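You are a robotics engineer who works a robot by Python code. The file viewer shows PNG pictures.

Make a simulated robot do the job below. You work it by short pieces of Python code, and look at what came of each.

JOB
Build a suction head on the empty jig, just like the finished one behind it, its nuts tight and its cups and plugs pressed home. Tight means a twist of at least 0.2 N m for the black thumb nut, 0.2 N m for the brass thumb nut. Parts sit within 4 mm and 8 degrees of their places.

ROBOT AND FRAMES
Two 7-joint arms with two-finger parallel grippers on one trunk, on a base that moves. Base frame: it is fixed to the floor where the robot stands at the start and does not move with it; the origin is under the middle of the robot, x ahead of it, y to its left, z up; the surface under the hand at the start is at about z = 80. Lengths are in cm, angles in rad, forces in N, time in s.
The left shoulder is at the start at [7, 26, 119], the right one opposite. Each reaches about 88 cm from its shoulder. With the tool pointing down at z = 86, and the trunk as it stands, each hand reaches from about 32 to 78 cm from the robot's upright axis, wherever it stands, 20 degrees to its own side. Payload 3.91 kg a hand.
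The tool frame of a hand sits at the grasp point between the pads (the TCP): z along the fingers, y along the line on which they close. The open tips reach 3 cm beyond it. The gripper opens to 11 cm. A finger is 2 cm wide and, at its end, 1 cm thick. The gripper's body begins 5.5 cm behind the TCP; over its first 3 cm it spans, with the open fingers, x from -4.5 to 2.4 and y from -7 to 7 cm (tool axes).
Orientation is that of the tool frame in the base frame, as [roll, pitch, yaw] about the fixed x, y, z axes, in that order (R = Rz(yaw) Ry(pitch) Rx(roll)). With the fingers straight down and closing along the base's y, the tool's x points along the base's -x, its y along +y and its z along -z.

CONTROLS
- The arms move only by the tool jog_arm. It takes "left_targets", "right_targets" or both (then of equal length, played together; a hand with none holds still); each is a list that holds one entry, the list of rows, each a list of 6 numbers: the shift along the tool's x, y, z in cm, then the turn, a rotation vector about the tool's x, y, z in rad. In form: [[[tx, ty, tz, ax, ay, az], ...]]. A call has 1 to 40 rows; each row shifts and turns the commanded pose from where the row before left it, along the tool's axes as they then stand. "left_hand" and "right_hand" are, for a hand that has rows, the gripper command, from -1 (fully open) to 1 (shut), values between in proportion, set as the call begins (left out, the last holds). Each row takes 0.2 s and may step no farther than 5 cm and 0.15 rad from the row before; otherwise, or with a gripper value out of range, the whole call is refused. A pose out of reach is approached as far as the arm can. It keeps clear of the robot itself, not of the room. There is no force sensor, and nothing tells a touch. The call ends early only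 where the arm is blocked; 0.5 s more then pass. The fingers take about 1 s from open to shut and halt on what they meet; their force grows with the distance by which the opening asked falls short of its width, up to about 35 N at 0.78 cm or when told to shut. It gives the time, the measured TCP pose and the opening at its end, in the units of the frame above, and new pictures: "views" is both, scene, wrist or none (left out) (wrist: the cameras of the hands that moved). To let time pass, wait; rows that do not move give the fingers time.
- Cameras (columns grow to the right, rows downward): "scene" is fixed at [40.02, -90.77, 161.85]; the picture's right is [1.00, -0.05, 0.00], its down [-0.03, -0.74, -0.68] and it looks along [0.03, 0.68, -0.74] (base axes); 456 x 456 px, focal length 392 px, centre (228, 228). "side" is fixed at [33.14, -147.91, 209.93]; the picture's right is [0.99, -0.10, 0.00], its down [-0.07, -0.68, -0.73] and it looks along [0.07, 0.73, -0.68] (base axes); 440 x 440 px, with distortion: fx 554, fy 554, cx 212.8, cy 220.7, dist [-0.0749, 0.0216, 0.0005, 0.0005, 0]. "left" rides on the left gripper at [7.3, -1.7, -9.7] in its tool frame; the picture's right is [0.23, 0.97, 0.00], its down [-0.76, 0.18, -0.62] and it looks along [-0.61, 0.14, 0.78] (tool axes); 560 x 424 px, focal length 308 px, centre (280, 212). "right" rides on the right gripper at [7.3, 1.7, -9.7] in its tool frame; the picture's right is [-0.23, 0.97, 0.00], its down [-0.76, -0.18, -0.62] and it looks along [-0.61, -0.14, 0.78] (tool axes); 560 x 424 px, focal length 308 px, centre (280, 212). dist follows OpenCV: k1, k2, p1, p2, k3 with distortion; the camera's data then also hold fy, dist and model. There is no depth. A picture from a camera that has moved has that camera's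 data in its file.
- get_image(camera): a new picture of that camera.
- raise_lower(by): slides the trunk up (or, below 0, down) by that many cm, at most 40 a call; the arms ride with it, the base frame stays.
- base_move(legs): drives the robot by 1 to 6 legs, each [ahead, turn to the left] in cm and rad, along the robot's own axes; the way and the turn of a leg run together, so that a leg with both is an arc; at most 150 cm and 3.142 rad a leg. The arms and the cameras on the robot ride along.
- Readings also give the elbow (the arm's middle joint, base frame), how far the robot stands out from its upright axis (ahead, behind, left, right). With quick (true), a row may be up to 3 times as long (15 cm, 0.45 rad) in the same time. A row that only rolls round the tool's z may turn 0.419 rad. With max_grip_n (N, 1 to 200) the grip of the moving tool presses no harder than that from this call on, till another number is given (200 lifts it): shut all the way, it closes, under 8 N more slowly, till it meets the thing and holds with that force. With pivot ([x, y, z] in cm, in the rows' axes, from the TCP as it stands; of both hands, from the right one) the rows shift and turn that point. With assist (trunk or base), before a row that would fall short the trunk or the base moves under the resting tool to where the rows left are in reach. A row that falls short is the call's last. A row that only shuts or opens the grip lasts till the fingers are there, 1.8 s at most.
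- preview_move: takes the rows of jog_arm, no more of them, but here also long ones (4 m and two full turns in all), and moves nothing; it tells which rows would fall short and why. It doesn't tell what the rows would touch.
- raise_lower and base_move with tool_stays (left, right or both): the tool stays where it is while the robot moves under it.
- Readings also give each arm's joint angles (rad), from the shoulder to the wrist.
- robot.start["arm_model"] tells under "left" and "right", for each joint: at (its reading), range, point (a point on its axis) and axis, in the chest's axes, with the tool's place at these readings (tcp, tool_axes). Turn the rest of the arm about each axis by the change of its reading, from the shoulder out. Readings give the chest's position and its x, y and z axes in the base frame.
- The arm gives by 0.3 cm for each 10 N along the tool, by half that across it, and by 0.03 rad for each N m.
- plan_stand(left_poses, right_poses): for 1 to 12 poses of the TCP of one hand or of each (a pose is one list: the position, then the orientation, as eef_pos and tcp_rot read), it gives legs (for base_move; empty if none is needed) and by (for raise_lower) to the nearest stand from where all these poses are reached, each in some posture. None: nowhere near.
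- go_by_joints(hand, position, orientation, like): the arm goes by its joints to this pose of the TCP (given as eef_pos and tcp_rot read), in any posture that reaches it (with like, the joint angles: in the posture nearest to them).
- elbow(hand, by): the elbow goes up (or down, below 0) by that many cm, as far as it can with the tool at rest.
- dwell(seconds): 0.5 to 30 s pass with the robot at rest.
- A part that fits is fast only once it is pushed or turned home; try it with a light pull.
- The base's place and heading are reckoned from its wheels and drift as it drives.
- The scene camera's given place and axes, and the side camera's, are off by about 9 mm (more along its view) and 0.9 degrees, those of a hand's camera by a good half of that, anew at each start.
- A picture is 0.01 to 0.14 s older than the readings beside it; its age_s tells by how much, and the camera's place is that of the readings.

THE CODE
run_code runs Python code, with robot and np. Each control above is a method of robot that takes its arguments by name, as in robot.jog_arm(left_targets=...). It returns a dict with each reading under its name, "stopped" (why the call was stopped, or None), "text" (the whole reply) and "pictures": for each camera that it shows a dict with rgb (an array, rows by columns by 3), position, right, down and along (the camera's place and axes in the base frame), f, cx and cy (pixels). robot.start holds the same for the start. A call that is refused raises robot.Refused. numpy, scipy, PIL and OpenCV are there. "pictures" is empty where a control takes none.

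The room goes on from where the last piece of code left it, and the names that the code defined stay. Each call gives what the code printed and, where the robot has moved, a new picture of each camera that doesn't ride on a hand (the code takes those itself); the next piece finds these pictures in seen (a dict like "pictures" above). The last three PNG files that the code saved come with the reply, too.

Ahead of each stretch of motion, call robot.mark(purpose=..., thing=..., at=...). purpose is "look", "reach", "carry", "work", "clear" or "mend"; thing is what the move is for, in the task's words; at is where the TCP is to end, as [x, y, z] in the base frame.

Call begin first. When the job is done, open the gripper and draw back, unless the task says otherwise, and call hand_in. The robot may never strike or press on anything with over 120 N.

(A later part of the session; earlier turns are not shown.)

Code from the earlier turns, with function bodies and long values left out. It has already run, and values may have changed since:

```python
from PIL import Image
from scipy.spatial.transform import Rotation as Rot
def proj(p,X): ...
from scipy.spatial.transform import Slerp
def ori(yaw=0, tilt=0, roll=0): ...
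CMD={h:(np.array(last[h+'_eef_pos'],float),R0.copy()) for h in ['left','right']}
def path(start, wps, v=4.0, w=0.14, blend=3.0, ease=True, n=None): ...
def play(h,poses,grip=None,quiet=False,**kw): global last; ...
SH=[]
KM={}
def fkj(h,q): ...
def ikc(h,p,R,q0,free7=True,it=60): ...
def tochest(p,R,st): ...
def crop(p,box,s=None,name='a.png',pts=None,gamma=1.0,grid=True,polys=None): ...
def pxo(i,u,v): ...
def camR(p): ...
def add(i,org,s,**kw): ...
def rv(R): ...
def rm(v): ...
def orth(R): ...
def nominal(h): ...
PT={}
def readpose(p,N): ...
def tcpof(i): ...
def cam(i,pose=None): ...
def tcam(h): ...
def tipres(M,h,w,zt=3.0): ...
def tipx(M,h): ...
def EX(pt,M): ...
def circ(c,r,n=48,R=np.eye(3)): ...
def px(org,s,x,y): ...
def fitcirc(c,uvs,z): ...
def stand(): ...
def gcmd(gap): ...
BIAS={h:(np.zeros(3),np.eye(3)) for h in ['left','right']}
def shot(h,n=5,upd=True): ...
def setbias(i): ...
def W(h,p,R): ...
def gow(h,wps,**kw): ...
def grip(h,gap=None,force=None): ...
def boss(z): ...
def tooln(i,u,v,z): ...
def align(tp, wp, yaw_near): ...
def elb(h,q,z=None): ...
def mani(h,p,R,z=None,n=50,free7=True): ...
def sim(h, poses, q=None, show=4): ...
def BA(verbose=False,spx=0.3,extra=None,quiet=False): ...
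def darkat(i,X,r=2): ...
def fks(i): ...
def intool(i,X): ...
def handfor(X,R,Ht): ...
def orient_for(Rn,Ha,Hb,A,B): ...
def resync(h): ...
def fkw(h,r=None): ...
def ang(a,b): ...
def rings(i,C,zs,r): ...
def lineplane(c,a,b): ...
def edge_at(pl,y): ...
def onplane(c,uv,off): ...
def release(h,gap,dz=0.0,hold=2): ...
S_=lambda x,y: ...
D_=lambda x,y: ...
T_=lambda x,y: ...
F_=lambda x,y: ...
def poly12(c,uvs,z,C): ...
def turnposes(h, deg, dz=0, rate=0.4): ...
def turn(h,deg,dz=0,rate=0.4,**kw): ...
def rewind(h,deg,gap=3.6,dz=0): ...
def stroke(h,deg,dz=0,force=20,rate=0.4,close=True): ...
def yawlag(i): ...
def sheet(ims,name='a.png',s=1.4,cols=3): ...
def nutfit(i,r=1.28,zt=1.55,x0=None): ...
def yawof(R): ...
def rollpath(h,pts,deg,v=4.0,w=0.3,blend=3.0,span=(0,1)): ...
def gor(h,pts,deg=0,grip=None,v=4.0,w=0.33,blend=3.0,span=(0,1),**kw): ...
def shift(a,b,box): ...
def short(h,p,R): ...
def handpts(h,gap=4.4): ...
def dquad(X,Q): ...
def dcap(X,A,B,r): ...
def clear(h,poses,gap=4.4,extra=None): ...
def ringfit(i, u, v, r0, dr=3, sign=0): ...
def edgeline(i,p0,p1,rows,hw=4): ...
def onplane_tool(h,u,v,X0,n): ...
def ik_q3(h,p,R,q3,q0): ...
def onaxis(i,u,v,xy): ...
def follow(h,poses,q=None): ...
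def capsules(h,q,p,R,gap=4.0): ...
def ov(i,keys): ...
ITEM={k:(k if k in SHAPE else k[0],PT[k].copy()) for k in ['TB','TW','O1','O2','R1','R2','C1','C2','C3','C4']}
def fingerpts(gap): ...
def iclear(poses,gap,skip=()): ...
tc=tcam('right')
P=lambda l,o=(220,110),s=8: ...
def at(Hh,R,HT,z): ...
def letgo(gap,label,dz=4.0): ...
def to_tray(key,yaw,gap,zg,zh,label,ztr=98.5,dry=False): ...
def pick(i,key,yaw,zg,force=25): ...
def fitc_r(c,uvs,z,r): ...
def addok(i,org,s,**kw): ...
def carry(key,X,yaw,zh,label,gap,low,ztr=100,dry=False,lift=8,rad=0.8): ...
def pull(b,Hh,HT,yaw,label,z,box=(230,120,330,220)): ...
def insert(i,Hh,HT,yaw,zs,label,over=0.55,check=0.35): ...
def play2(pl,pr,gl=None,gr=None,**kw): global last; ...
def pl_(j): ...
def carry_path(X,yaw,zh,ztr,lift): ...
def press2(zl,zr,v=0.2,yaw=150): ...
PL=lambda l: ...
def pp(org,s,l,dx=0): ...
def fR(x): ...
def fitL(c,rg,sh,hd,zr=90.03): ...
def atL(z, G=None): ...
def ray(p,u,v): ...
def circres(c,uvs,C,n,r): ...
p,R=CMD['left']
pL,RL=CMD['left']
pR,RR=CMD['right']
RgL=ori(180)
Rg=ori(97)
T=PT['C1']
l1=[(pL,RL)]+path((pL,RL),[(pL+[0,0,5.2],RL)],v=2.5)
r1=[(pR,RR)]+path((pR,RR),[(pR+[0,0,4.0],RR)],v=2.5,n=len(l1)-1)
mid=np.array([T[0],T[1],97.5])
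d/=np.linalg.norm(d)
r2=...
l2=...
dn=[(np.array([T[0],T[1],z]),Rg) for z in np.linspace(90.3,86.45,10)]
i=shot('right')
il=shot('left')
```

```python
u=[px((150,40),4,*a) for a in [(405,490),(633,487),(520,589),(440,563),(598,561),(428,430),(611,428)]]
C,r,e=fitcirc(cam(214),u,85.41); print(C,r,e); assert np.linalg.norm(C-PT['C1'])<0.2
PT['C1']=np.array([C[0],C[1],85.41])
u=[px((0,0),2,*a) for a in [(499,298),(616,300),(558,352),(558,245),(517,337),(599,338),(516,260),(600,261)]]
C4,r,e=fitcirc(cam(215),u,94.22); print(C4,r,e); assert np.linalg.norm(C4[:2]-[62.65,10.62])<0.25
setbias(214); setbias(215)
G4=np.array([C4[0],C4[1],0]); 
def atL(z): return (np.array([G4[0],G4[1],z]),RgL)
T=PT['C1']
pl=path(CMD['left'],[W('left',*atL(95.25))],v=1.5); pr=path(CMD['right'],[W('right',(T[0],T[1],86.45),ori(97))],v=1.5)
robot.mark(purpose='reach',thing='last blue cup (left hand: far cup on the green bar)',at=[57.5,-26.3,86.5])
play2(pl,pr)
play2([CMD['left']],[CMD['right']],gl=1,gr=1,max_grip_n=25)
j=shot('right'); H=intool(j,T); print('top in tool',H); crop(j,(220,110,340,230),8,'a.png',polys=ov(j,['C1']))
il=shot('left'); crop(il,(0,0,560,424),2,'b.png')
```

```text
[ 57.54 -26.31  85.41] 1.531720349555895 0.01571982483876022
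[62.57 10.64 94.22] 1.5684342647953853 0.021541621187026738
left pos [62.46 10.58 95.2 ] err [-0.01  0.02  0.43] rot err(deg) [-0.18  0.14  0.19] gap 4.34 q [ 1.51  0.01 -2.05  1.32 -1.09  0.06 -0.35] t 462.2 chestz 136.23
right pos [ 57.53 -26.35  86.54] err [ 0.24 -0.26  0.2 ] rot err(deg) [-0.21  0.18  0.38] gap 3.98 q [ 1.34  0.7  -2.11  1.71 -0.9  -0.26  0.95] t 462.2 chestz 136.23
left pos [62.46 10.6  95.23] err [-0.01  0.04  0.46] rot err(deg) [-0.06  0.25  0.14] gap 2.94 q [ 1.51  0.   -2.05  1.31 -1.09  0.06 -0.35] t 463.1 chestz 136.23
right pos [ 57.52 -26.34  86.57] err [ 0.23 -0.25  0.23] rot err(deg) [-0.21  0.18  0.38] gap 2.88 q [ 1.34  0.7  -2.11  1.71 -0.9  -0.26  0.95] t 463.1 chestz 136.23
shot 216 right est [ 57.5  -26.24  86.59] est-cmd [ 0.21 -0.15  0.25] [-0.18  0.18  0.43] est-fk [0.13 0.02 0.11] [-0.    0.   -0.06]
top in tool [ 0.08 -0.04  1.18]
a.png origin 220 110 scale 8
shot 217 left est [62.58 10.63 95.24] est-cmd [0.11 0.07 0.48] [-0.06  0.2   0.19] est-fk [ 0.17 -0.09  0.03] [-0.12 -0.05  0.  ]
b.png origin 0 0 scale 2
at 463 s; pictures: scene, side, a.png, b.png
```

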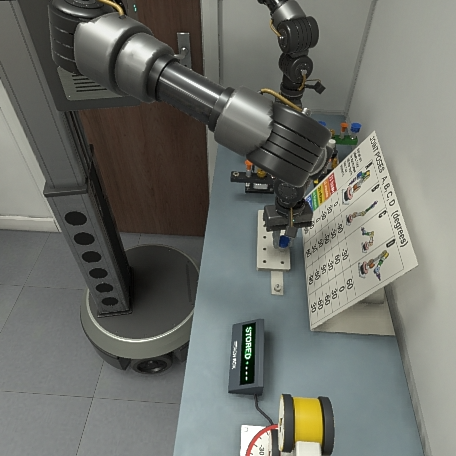

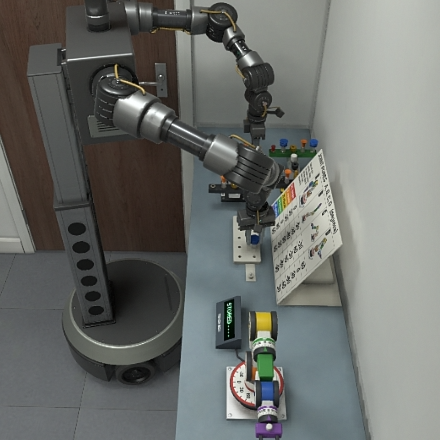

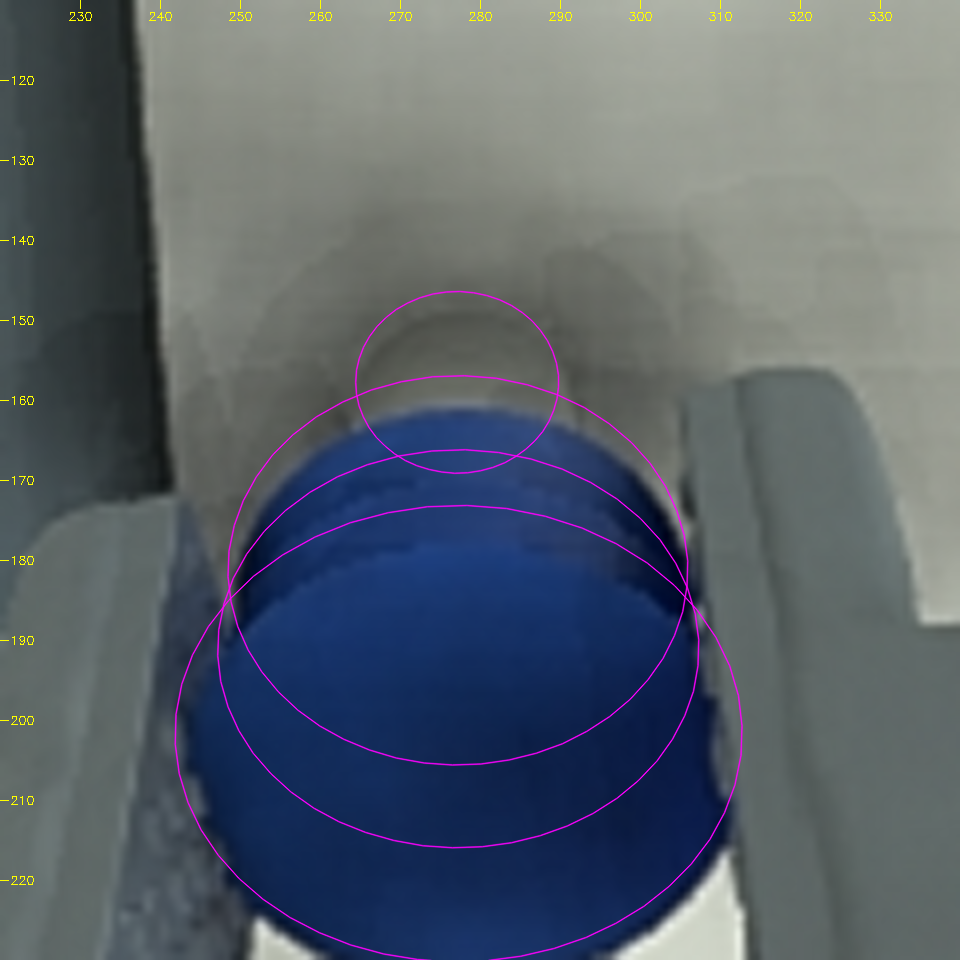

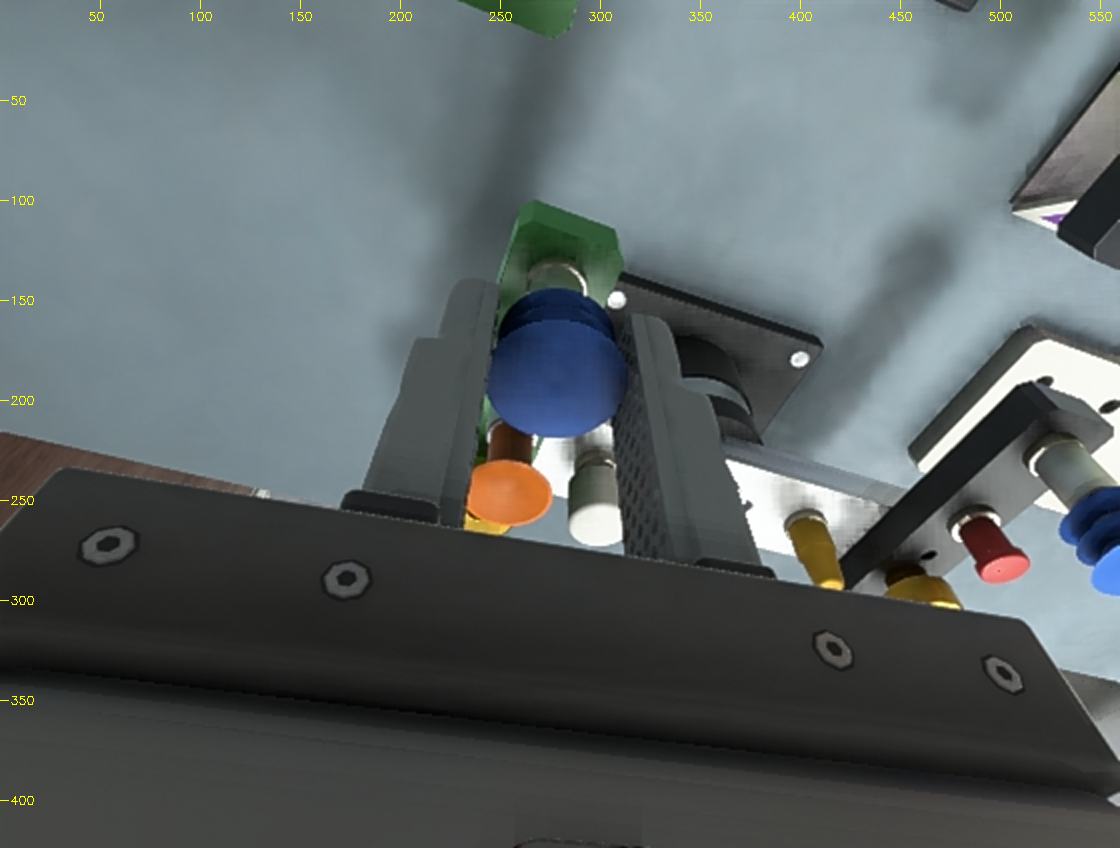

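```python
carry('C1',(46.22,-4.86),145,97.8,'last blue cup to the black bar',2.9,6.3,ztr=101.5,dry=True)
for g in (2.9,4.0): iclear([(np.array([46.22,-4.86,z]),ori(145)) for z in (97.8,96.5,95.25,94.9)],g,skip=('C1',))
```

```text
{'sign': (4.5, 0, [1.0, -2.45, 3.0])}
items {'O1': (1.08, 35)}
0 [ 57.29 -26.09  86.84] q [ 1.34  0.71 -2.11  1.73 -0.91 -0.27  0.96] elbow [ 51.18 -43.69 127.85] m 0.46 j3 e 0.00
14 [46.14 -4.76 97.7 ] q [ 1.52  0.15 -2.02  2.13 -1.21 -0.28  1.09] elbow [ 57.33 -23.38 132.99] m 0.26 j5 e 0.00
elbow y range -45.146549980085936 -23.381122092446684
held part {'O1': 1.02, 'bKP1': 1.35}
items {'O1': (0.83, 1)}
items {'O1': (0.88, 3)}
at 463 s; pictures: none, as the robot has not moved
```

```python
i=carry('C1',(46.22,-4.86),145,97.8,'last blue cup to the black bar',2.9,6.3,ztr=101.5)
```

```text
{'sign': (4.5, 0, [1.0, -2.45, 3.0])}
items {'O1': (1.08, 35)}
0 [ 57.29 -26.09  86.84] q [ 1.34  0.71 -2.11  1.73 -0.91 -0.27  0.96] elbow [ 51.18 -43.69 127.85] m 0.46 j3 e 0.00
14 [46.14 -4.76 97.7 ] q [ 1.52  0.15 -2.02  2.13 -1.21 -0.28  1.09] elbow [ 57.33 -23.38 132.99] m 0.26 j5 e 0.00
elbow y range -45.146549980085936 -23.381122092446684
held part {'O1': 1.02, 'bKP1': 1.35}
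right pos [46.2  -4.94 97.66] err [ 0.06 -0.18 -0.04] rot err(deg) [-0.13 -0.12  0.22] gap 2.88 q [ 1.53  0.15 -2.03  2.14 -1.19 -0.28  1.09] t 466.6 chestz 136.06
shot 218 right est [46.2  -4.98 97.64] est-cmd [ 0.06 -0.22 -0.06] [-0.07 -0.07  0.31] est-fk [ 0.06  0.01 -0.1 ] [-0.03  0.11  0.02]
a.png origin 150 20 scale 4
b.png origin 220 110 scale 8
at 467 s; pictures: scene, side, a.png, b.png
```

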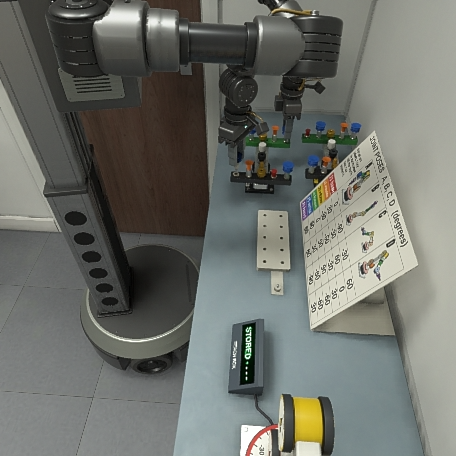

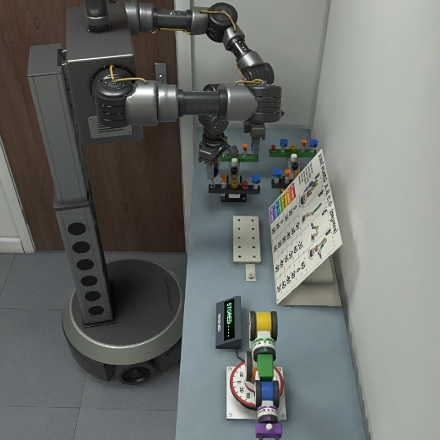

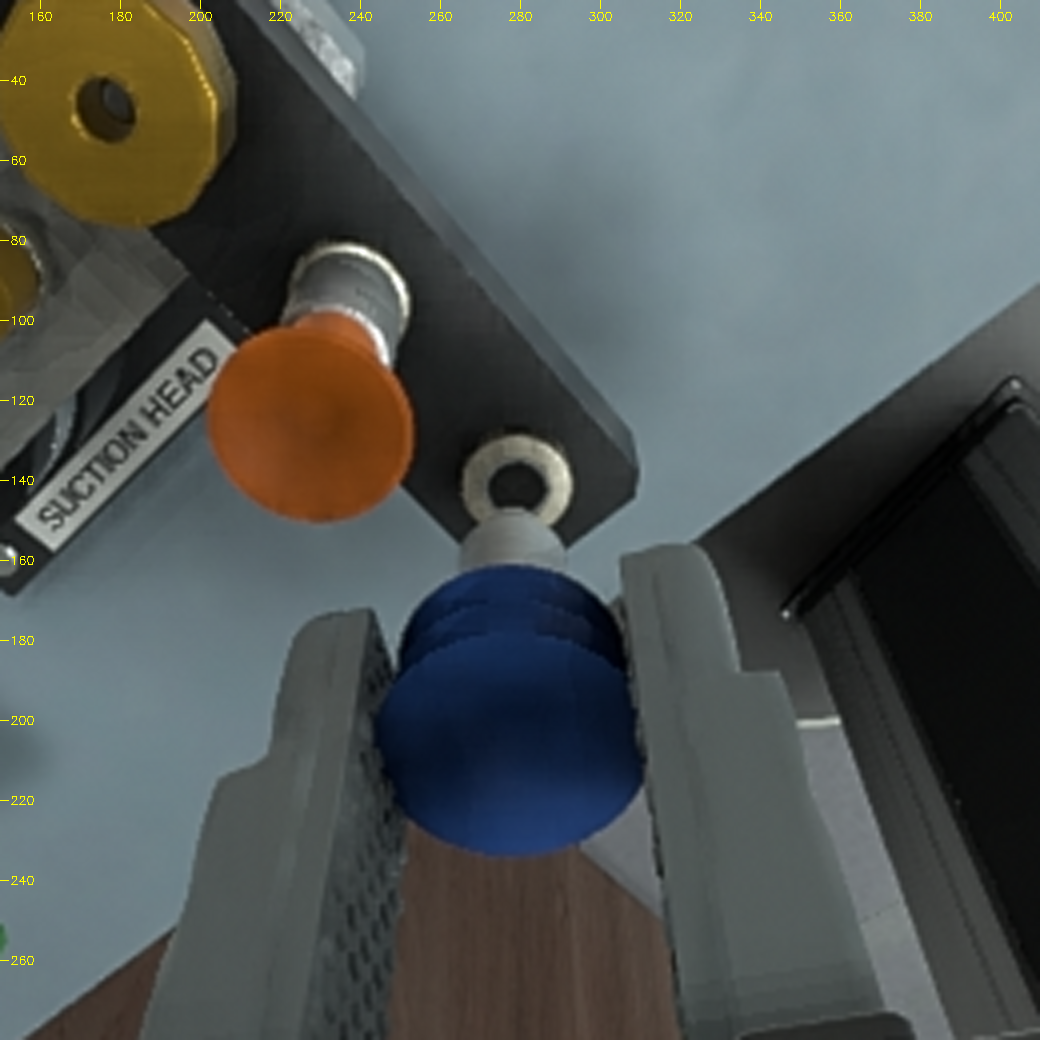

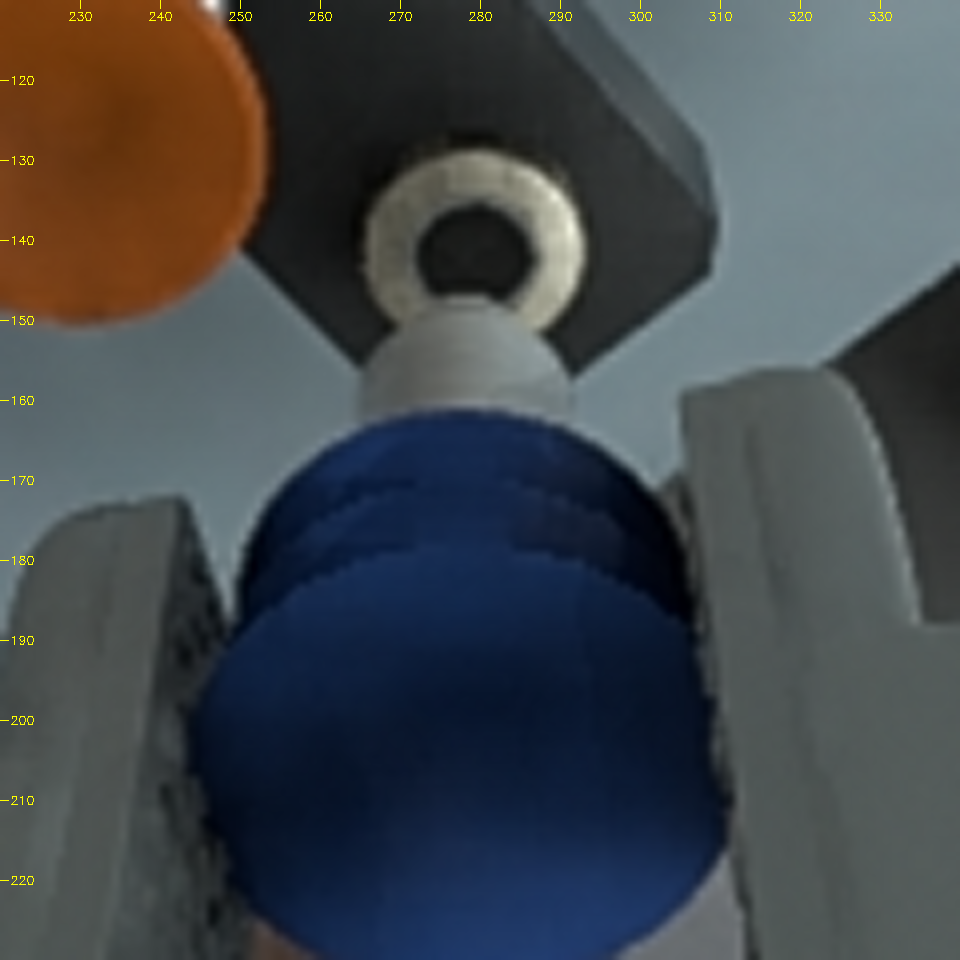

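```python
c=cam(218)
hole=fitc_r(c,P([(417,256),(433,220),(475,204),(516,221),(532,257),(520,292),(428,289)]),90.03,0.435)
ring=fitc_r(c,P([(364,250),(395,177),(474,149),(552,178),(584,250),(562,316),(388,316)]),89.95,0.873)
print('hole',hole,'ring',ring)
print('stem',fitc_r(tc,P([(428,311),(445,298),(466,294),(488,298),(506,311)]),6.2,0.4))
print('body',fitc_r(tc,P([(360,400),(372,360),(402,327),(530,328),(560,360),(574,400)]),5.2,0.74))
print('O1 top',fitcirc(c,[px((150,20),4,*a) for a in [(207,420),(414,425),(312,325),(318,521),(238,350),(385,352),(240,490),(387,492)]],94.2))
crop(218,(200,65,270,135),14,'a.png',gamma=0.8)
```

```text
hole (array([46.12, -4.99, 90.03]), np.float64(0.014)) ring (array([46.11, -4.98, 89.95]), np.float64(0.032))
stem (array([-0.07,  0.  ,  6.2 ]), np.float64(0.011))
body (array([-0.02,  0.01,  5.2 ]), np.float64(0.01))
O1 top (array([49.69, -5.45, 94.2 ]), np.float64(1.157638402264332), np.float64(0.059299720370366904))
a.png origin 200 65 scale 14
at 467 s; pictures: a.png
```

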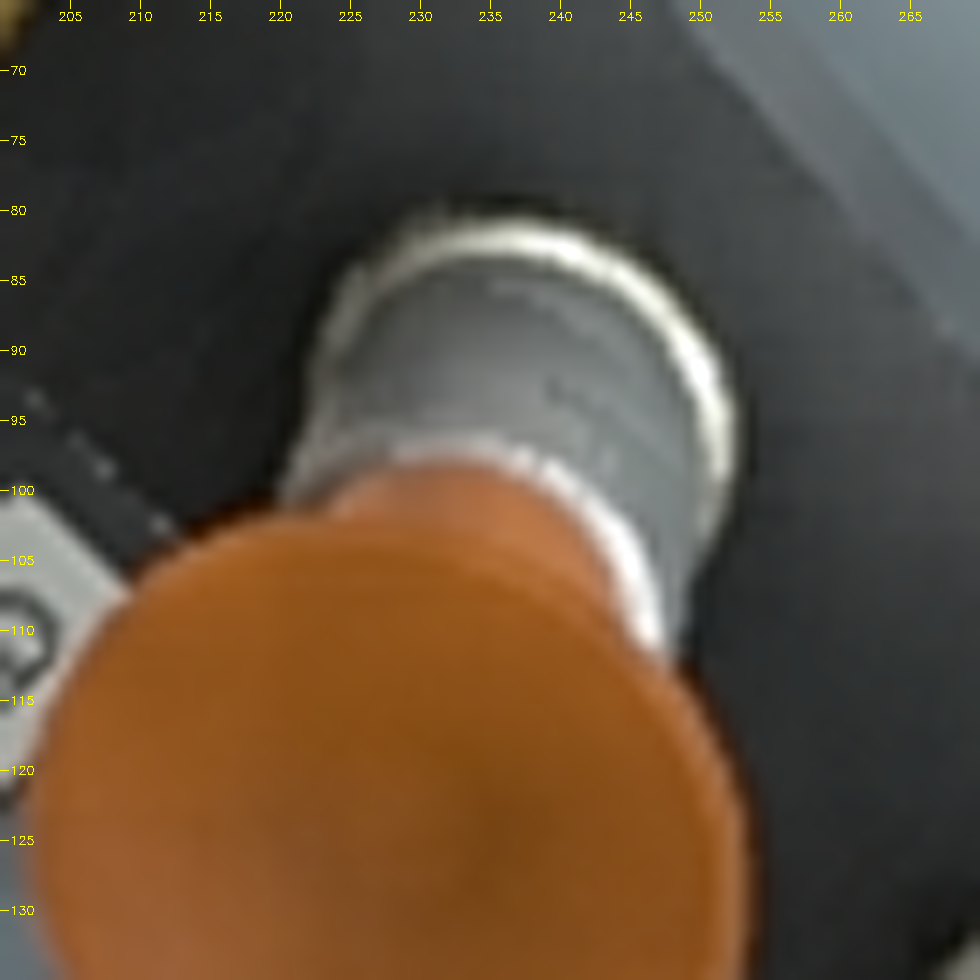

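```python
Hh=np.array([46.115,-4.985,90.03]); HT=np.array([-0.05,0.0,6.2]); zs=95.2
a,b=insert(218,Hh,HT,145,zs,'last blue cup',over=None,check=0.4)
crop(a,(220,110,340,230),8,'b.png')
```

```text
right pos [46.2  -4.97 95.72] err [ 0.11 -0.18  0.06] rot err(deg) [-0.24  0.05  0.24] gap 2.88 q [ 1.49  0.15 -2.05  2.1  -1.18 -0.31  1.06] t 468.8 chestz 136.06
shot 219 right est [46.22 -4.98 95.72] est-cmd [ 0.13 -0.19  0.06] [-0.16  0.03  0.19] est-fk [ 0.12  0.08 -0.04] [0.05 0.17 0.11]
entry error 0.12
a.png origin 180 60 scale 5
b.png origin 220 110 scale 8
at 469 s; pictures: scene, side, a.png, b.png
```

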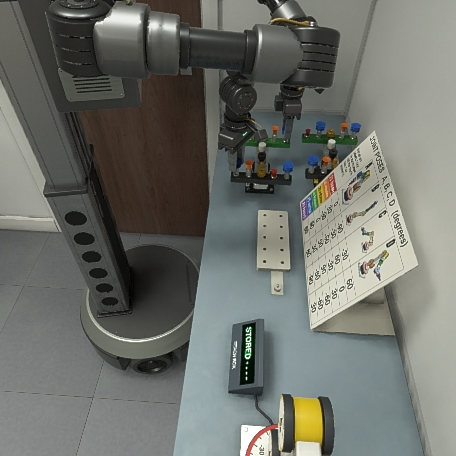

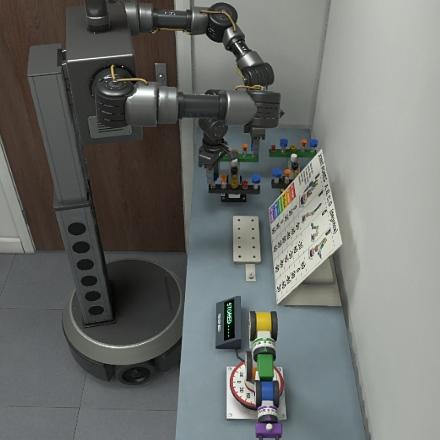

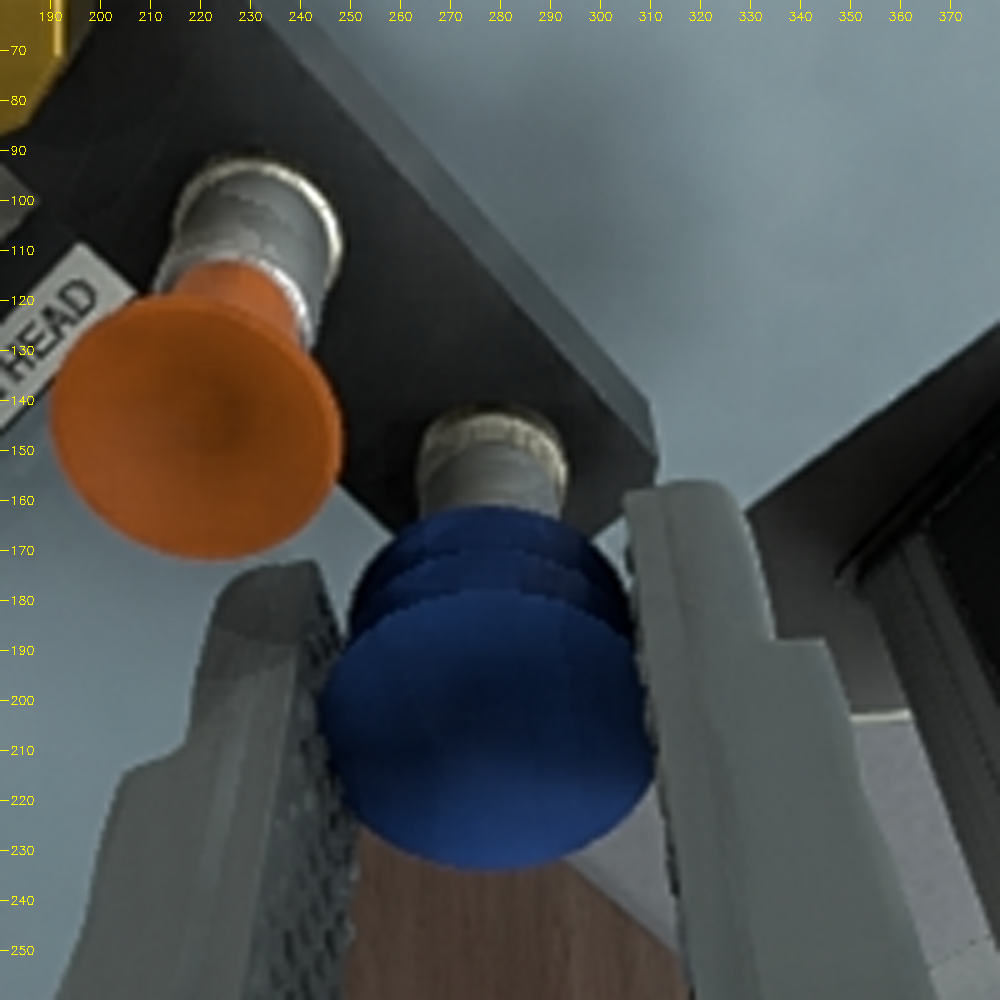

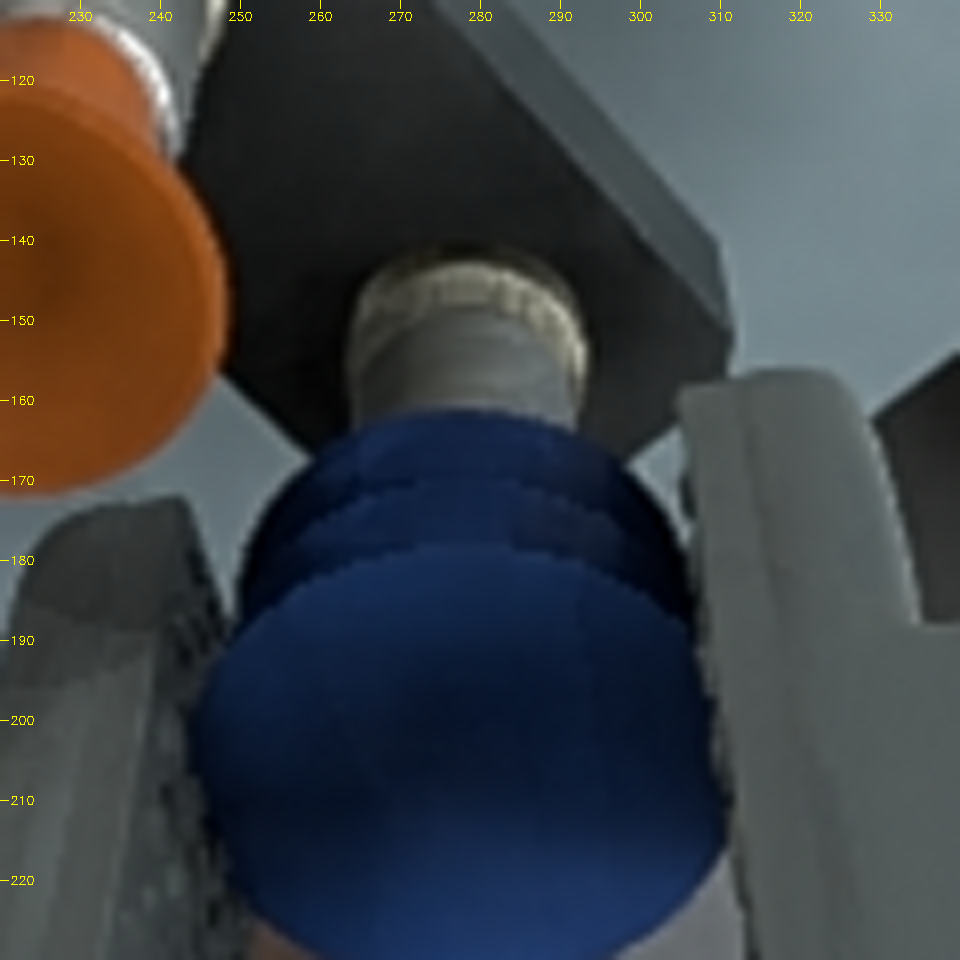

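```python
robot.mark(purpose='work',thing='press the last blue cup home',at=[46.2,-5.0,95.2])
il,b=press2(94.62,zs-0.78,v=0.25,yaw=145)
print('stop at',tcpof(b)[0][2].round(2),'force',round((tcpof(b)[0][2]-SH[b]['cmd'][0][2]-0.05)/0.03))
a_=crop(a,(245,125,315,195),10,None,gamma=0.7); b_=crop(b,(245,125,315,195),10,None,gamma=0.7); Image.fromarray(np.hstack([a_,b_])).save('a.png')
```

```text
left pos [62.47 10.62 95.33] err [0.   0.06 1.19] rot err(deg) [-0.01 -0.21  0.02] gap 2.94 q [ 1.51  0.   -2.05  1.31 -1.09  0.06 -0.35] t 470.5 chestz 135.86
right pos [46.11 -5.04 95.16] err [ 0.02 -0.25  0.68] rot err(deg) [ 0.05 -0.36  0.07] gap 2.88 q [ 1.48  0.15 -2.05  2.08 -1.18 -0.33  1.04] t 470.5 chestz 135.86
shot 220 left est [62.51 10.62 95.33] est-cmd [0.04 0.06 1.19] [ 0.04 -0.17  0.05] est-fk [-0.07 -0.07  0.3 ] [-0.11 -0.05 -0.09]
shot 221 right est [46.11 -5.02 95.18] est-cmd [ 0.02 -0.23  0.7 ] [ 0.01 -0.36  0.1 ] est-fk [-0.13 -0.04  0.22] [ 0.07 -0.04  0.04]
stop at 95.18 force 22
at 471 s; pictures: scene, side, a.png
```

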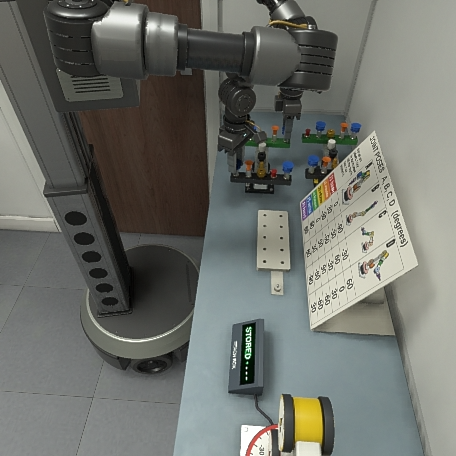

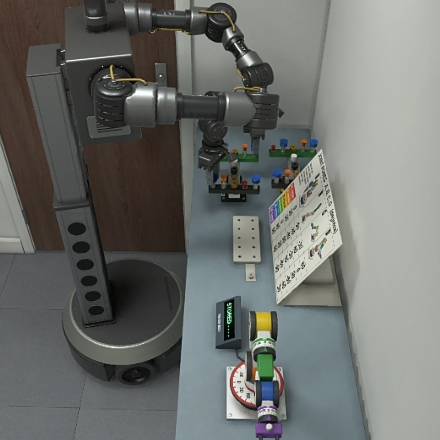

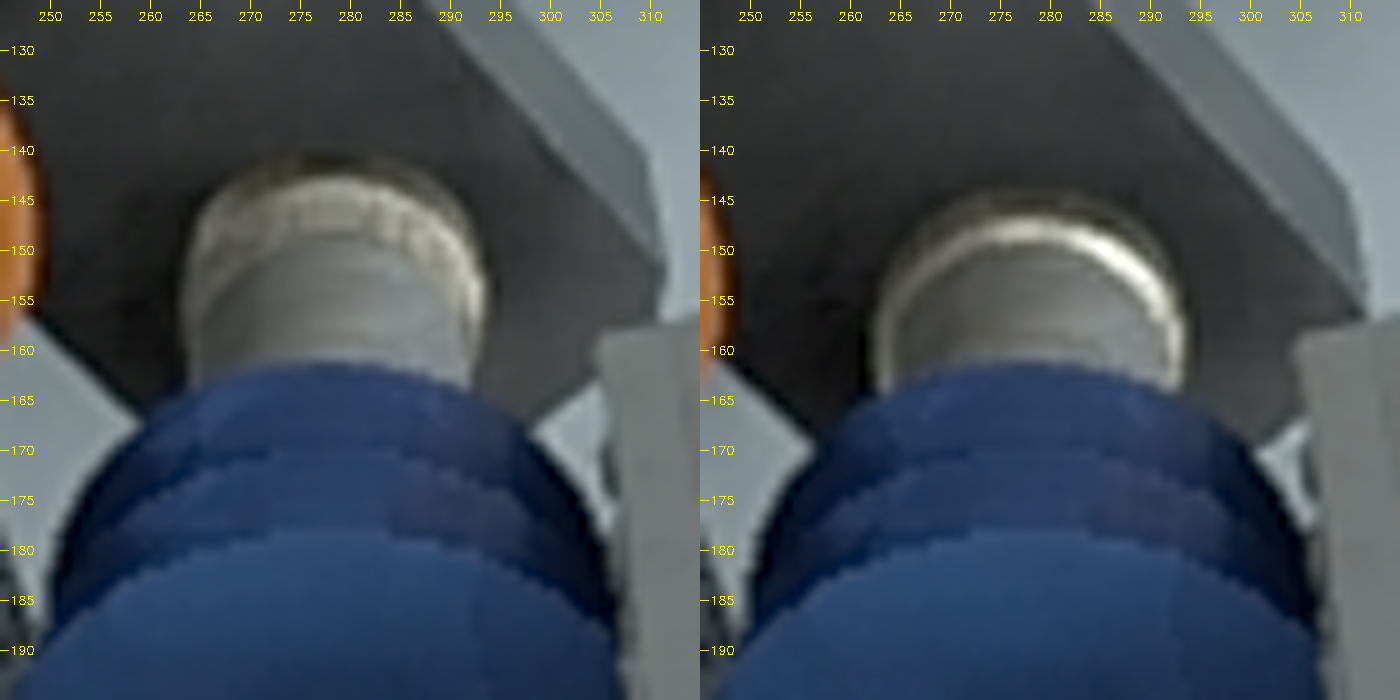

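```python
robot.mark(purpose='work',thing='light pull on the last blue cup',at=[46.2,-5.0,95.4])
il,k=press2(95.25,zs+0.15,v=0.45,yaw=145)
print('rose',(tcpof(k)[0][2]-tcpof(b)[0][2]).round(2))
a_=crop(b,(245,125,315,195),10,None,gamma=0.7); b_=crop(k,(245,125,315,195),10,None,gamma=0.7); Image.fromarray(np.hstack([a_,b_])).save('a.png')
crop(k,(150,20,410,280),4,'b.png')
ITEM['C1']=('C',np.array([46.12,-4.98,94.22])); ITEM['O1']=('O',np.array([49.7,-5.45,94.2]))
for yw in (145,160,172):
    for g in (2.2,3.1,4.0): print(yw,g,end=' '); iclear([(np.array([49.7,-5.45,z]),ori(yw)) for z in (98,97,96,95.3,95)],g,skip=('O1',))
```

```text
left pos [62.61 10.67 95.2 ] err [0.14 0.11 0.43] rot err(deg) [-0.06  0.31  0.36] gap 2.94 q [ 1.51  0.01 -2.05  1.32 -1.09  0.06 -0.34] t 471.7 chestz 136.03
right pos [46.13 -5.   95.22] err [ 0.04 -0.21 -0.19] rot err(deg) [-0.27 -0.    0.24] gap 2.88 q [ 1.48  0.15 -2.05  2.09 -1.18 -0.31  1.05] t 471.7 chestz 136.03
shot 222 left est [62.59 10.64 95.19] est-cmd [0.12 0.08 0.42] [-0.08  0.22  0.33] est-fk [ 0.2  -0.02 -0.18] [0.01 0.08 0.1 ]
shot 223 right est [46.17 -5.   95.28] est-cmd [ 0.08 -0.2  -0.13] [-0.27  0.02  0.26] est-fk [ 0.14  0.09 -0.14] [ 0.09 -0.02 -0.01]
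rose 0.1
b.png origin 150 20 scale 4
145 2.2 items {'C1': (0.62, 1), 'NB': (0.7, 4)}
145 3.1 items {'C1': (0.63, 4), 'NB': (0.7, 4)}
145 4.0 items {'C1': (0.65, 4), 'NB': (0.74, 4)}
160 2.2 items {'C1': (0.96, 1), 'NB': (1.01, 4)}
160 3.1 items {'C1': (1.06, 4), 'NB': (1.11, 4)}
160 4.0 items {'C1': (1.22, 1), 'NB': (1.29, 4)}
172 2.2 items {'C1': (1.24, 1), 'NB': (1.28, 4)}
172 3.1 items {'C1': (1.44, 4), 'NB': (1.49, 4)}
172 4.0 items {}
at 472 s; pictures: scene, side, a.png, b.png
```

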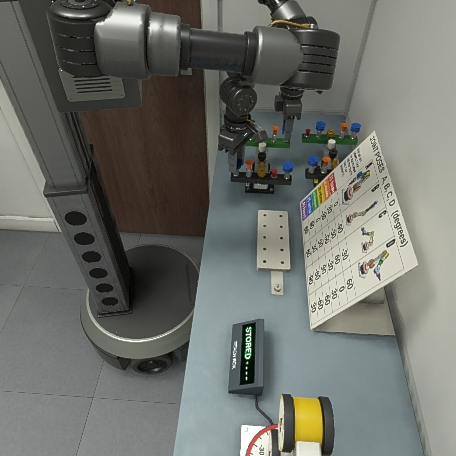

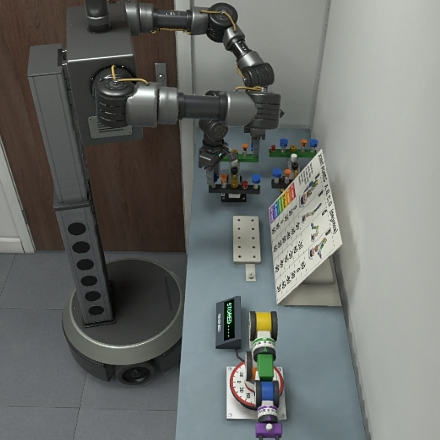

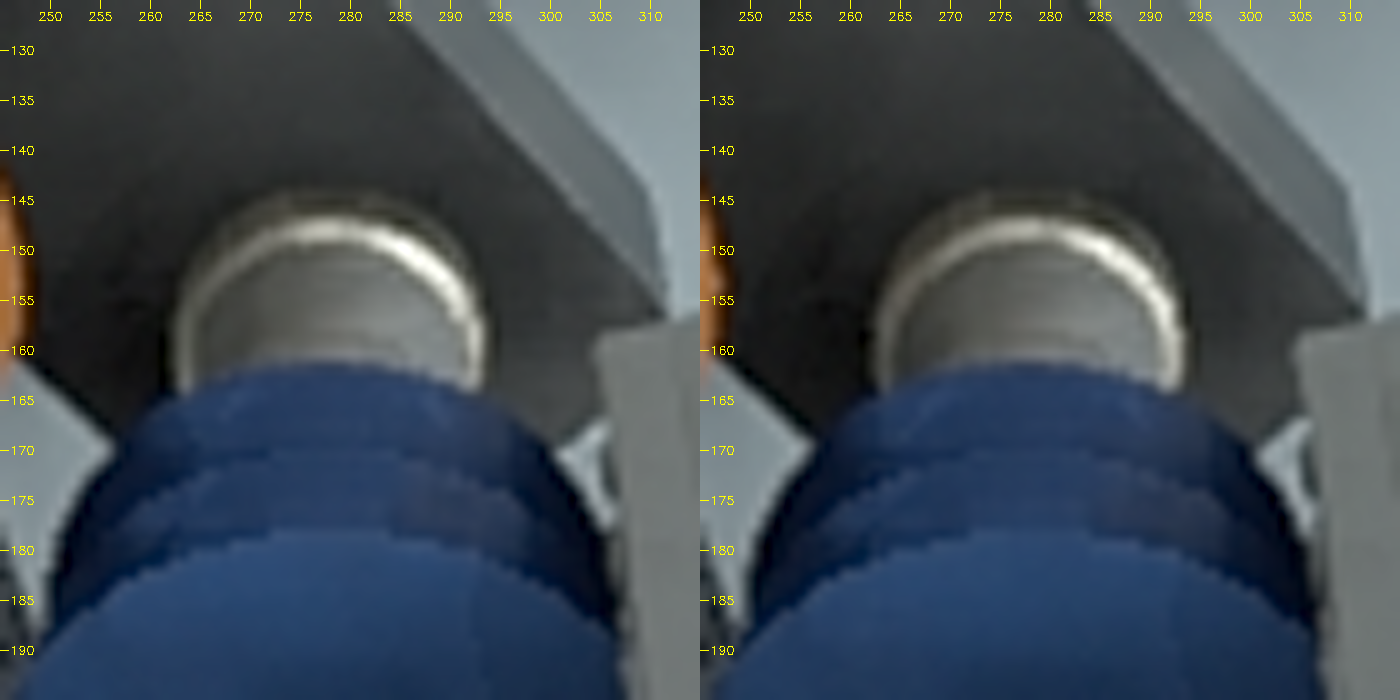

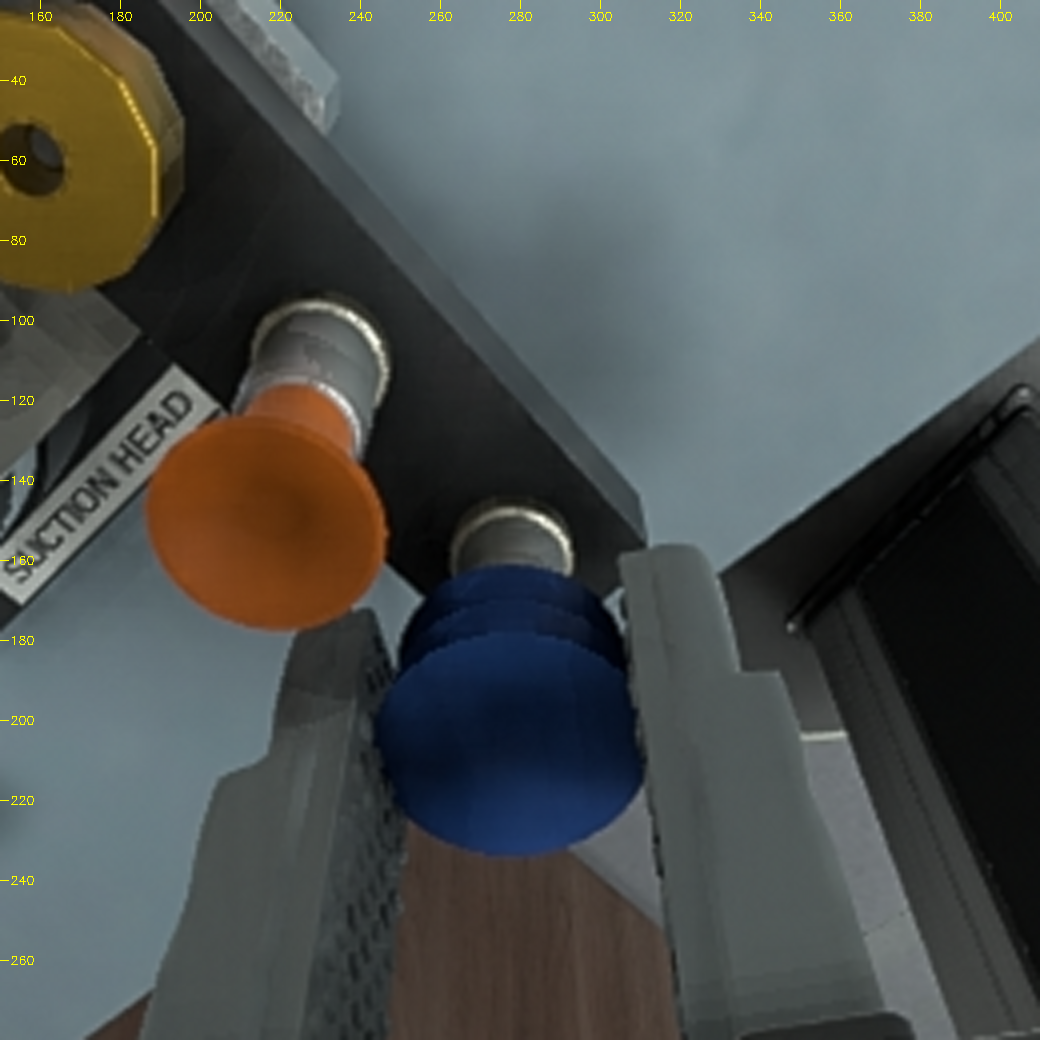

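```python
O=fitcirc(cam(223),[px((150,20),4,*a) for a in [(147,515),(388,530),(262,416),(275,630),(180,447),(350,448),(188,595),(355,598)]],94.2); print(O)
BIAS['right']=(np.array([0.1,-0.2,0.05]),np.eye(3))
XO=np.array([O[0][0],O[0][1],0]); assert np.linalg.norm(XO[:2]-[49.7,-5.45])<0.2
pR,RR=CMD['right']; Rg=ori(160)
robot.mark(purpose='clear',thing='last blue cup',at=[46.2,-5.0,98.5])
r1=[(pR,RR)]+path((pR,RR),[(pR+[0,0,3.2],RR)],v=2.5)
r2=path(r1[-1],[W('right',(47.9,-5.2,99.0),ori(152)),W('right',(XO[0],XO[1],98.3),Rg)],v=1.5,w=0.1)
iclear(r1,4.0,skip=('C1',)); iclear(r2,4.0)
play('right',r1,grip=gcmd(4.0),quiet=True)
robot.mark(purpose='reach',thing='orange cup on the black bar',at=[49.7,-5.5,95.3])
play('right',r2,grip=gcmd(3.4))
i=shot('right'); crop(i,(150,40,410,300),4,'a.png',polys=[proj(cam(i),circ([XO[0],XO[1],94.2],1.14))])
```

```text
(array([49.71, -5.38, 94.2 ]), np.float64(1.1477979365069084), np.float64(0.048438899395653934))
items {'O1': (1.23, 1)}
items {'O1': (1.23, 4), 'C1': (1.33, 3)}
right pos [49.65 -5.32 98.29] err [ 0.04 -0.14  0.04] rot err(deg) [-0.29 -0.02  0.06] gap 3.35 q [ 1.54  0.2  -2.03  2.04 -1.17 -0.23  0.69] t 474.6 chestz 136.89
shot 224 right est [49.7  -5.31 98.23] est-cmd [ 0.09 -0.13 -0.02] [-0.3  -0.02  0.01] est-fk [0.08 0.09 0.13] [ 0.07  0.07 -0.02]
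a.png origin 150 40 scale 4
at 475 s; pictures: scene, side, a.png
```

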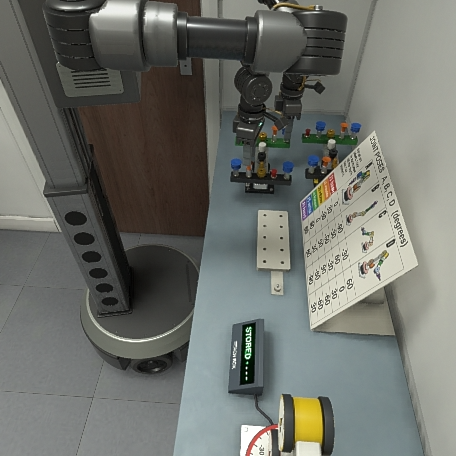

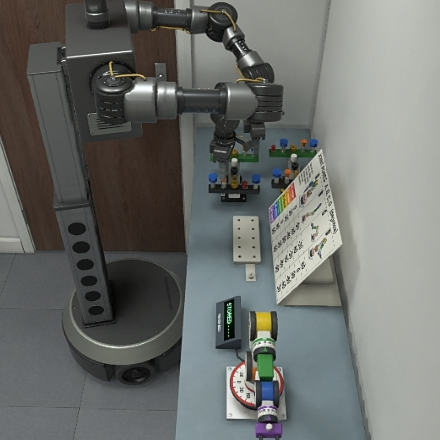

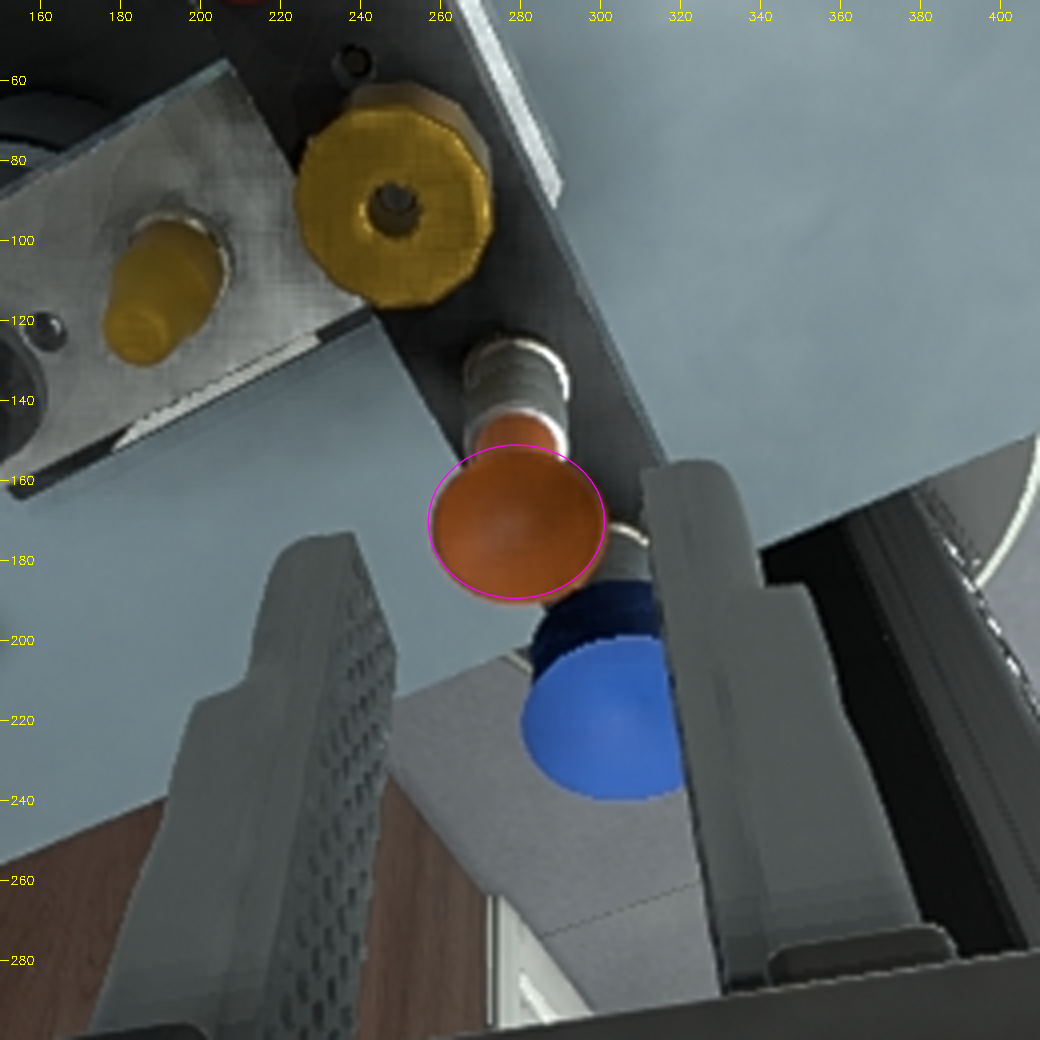

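```python
setbias(224); Hh=np.array([49.66,-5.38,90.03]); HT=np.array([0,0,6.2])
gow('right',[at(Hh,ori(160),HT,95.3)],v=1.5)
grip('right',force=28)
a=shot('right'); z0=tcpof(a)[0][2]
robot.mark(purpose='work',thing='press the orange cup home',at=[49.7,-5.4,95.2])
il,b=press2(94.8,95.3-0.72,v=0.3,yaw=160)
print('from',z0.round(2),'stop at',tcpof(b)[0][2].round(2),'force',round((tcpof(b)[0][2]-SH[b]['cmd'][0][2]-(z0-SH[a]['cmd'][0][2]))/0.03))
a_=crop(a,(245,135,315,235),10,None,gamma=0.7); b_=crop(b,(245,135,315,235),10,None,gamma=0.7); Image.fromarray(np.hstack([a_,b_])).save('a.png')
```

```text
right pos [49.71 -5.48 95.29] err [ 0.14 -0.23 -0.03] rot err(deg) [-0.18  0.06  0.47] gap 3.35 q [ 1.48  0.2  -2.06  1.98 -1.13 -0.28  0.62] t 475.8 chestz 136.89
right pos [49.7  -5.53 95.3 ] err [ 0.13 -0.28 -0.02] rot err(deg) [-0.29  0.1   0.47] gap 2.07 q [ 1.48  0.2  -2.06  1.98 -1.13 -0.28  0.62] t 476.8 chestz 136.89
shot 225 right est [49.67 -5.51 95.36] est-cmd [ 0.1  -0.27  0.05] [-0.25  0.08  0.45] est-fk [ 0.1  -0.08  0.14] [-0.08  0.01 -0.03]
left pos [62.48 10.56 95.35] err [ 0.01 -0.    1.03] rot err(deg) [0.17 0.02 0.08] gap 2.94 q [ 1.49 -0.01 -2.06  1.29 -1.08  0.06 -0.36] t 478.0 chestz 137.0
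right pos [49.67 -5.63 95.3 ] err [ 0.1  -0.38  0.7 ] rot err(deg) [-0.11 -0.09  0.47] gap 2.07 q [ 1.47  0.2  -2.06  1.97 -1.13 -0.28  0.61] t 478.0 chestz 137.0
shot 226 left est [62.49 10.59 95.36] est-cmd [0.02 0.03 1.04] [ 0.13 -0.    0.08] est-fk [ 0.02 -0.01  0.17] [ 0.02 -0.11  0.03]
shot 227 right est [49.63 -5.56 95.3 ] est-cmd [ 0.06 -0.31  0.7 ] [-0.12 -0.07  0.41] est-fk [ 0.02 -0.09  0.13] [ 0.11 -0.18 -0.06]
from 95.36 stop at 95.3 force 22
at 478 s; pictures: scene, side, a.png
```

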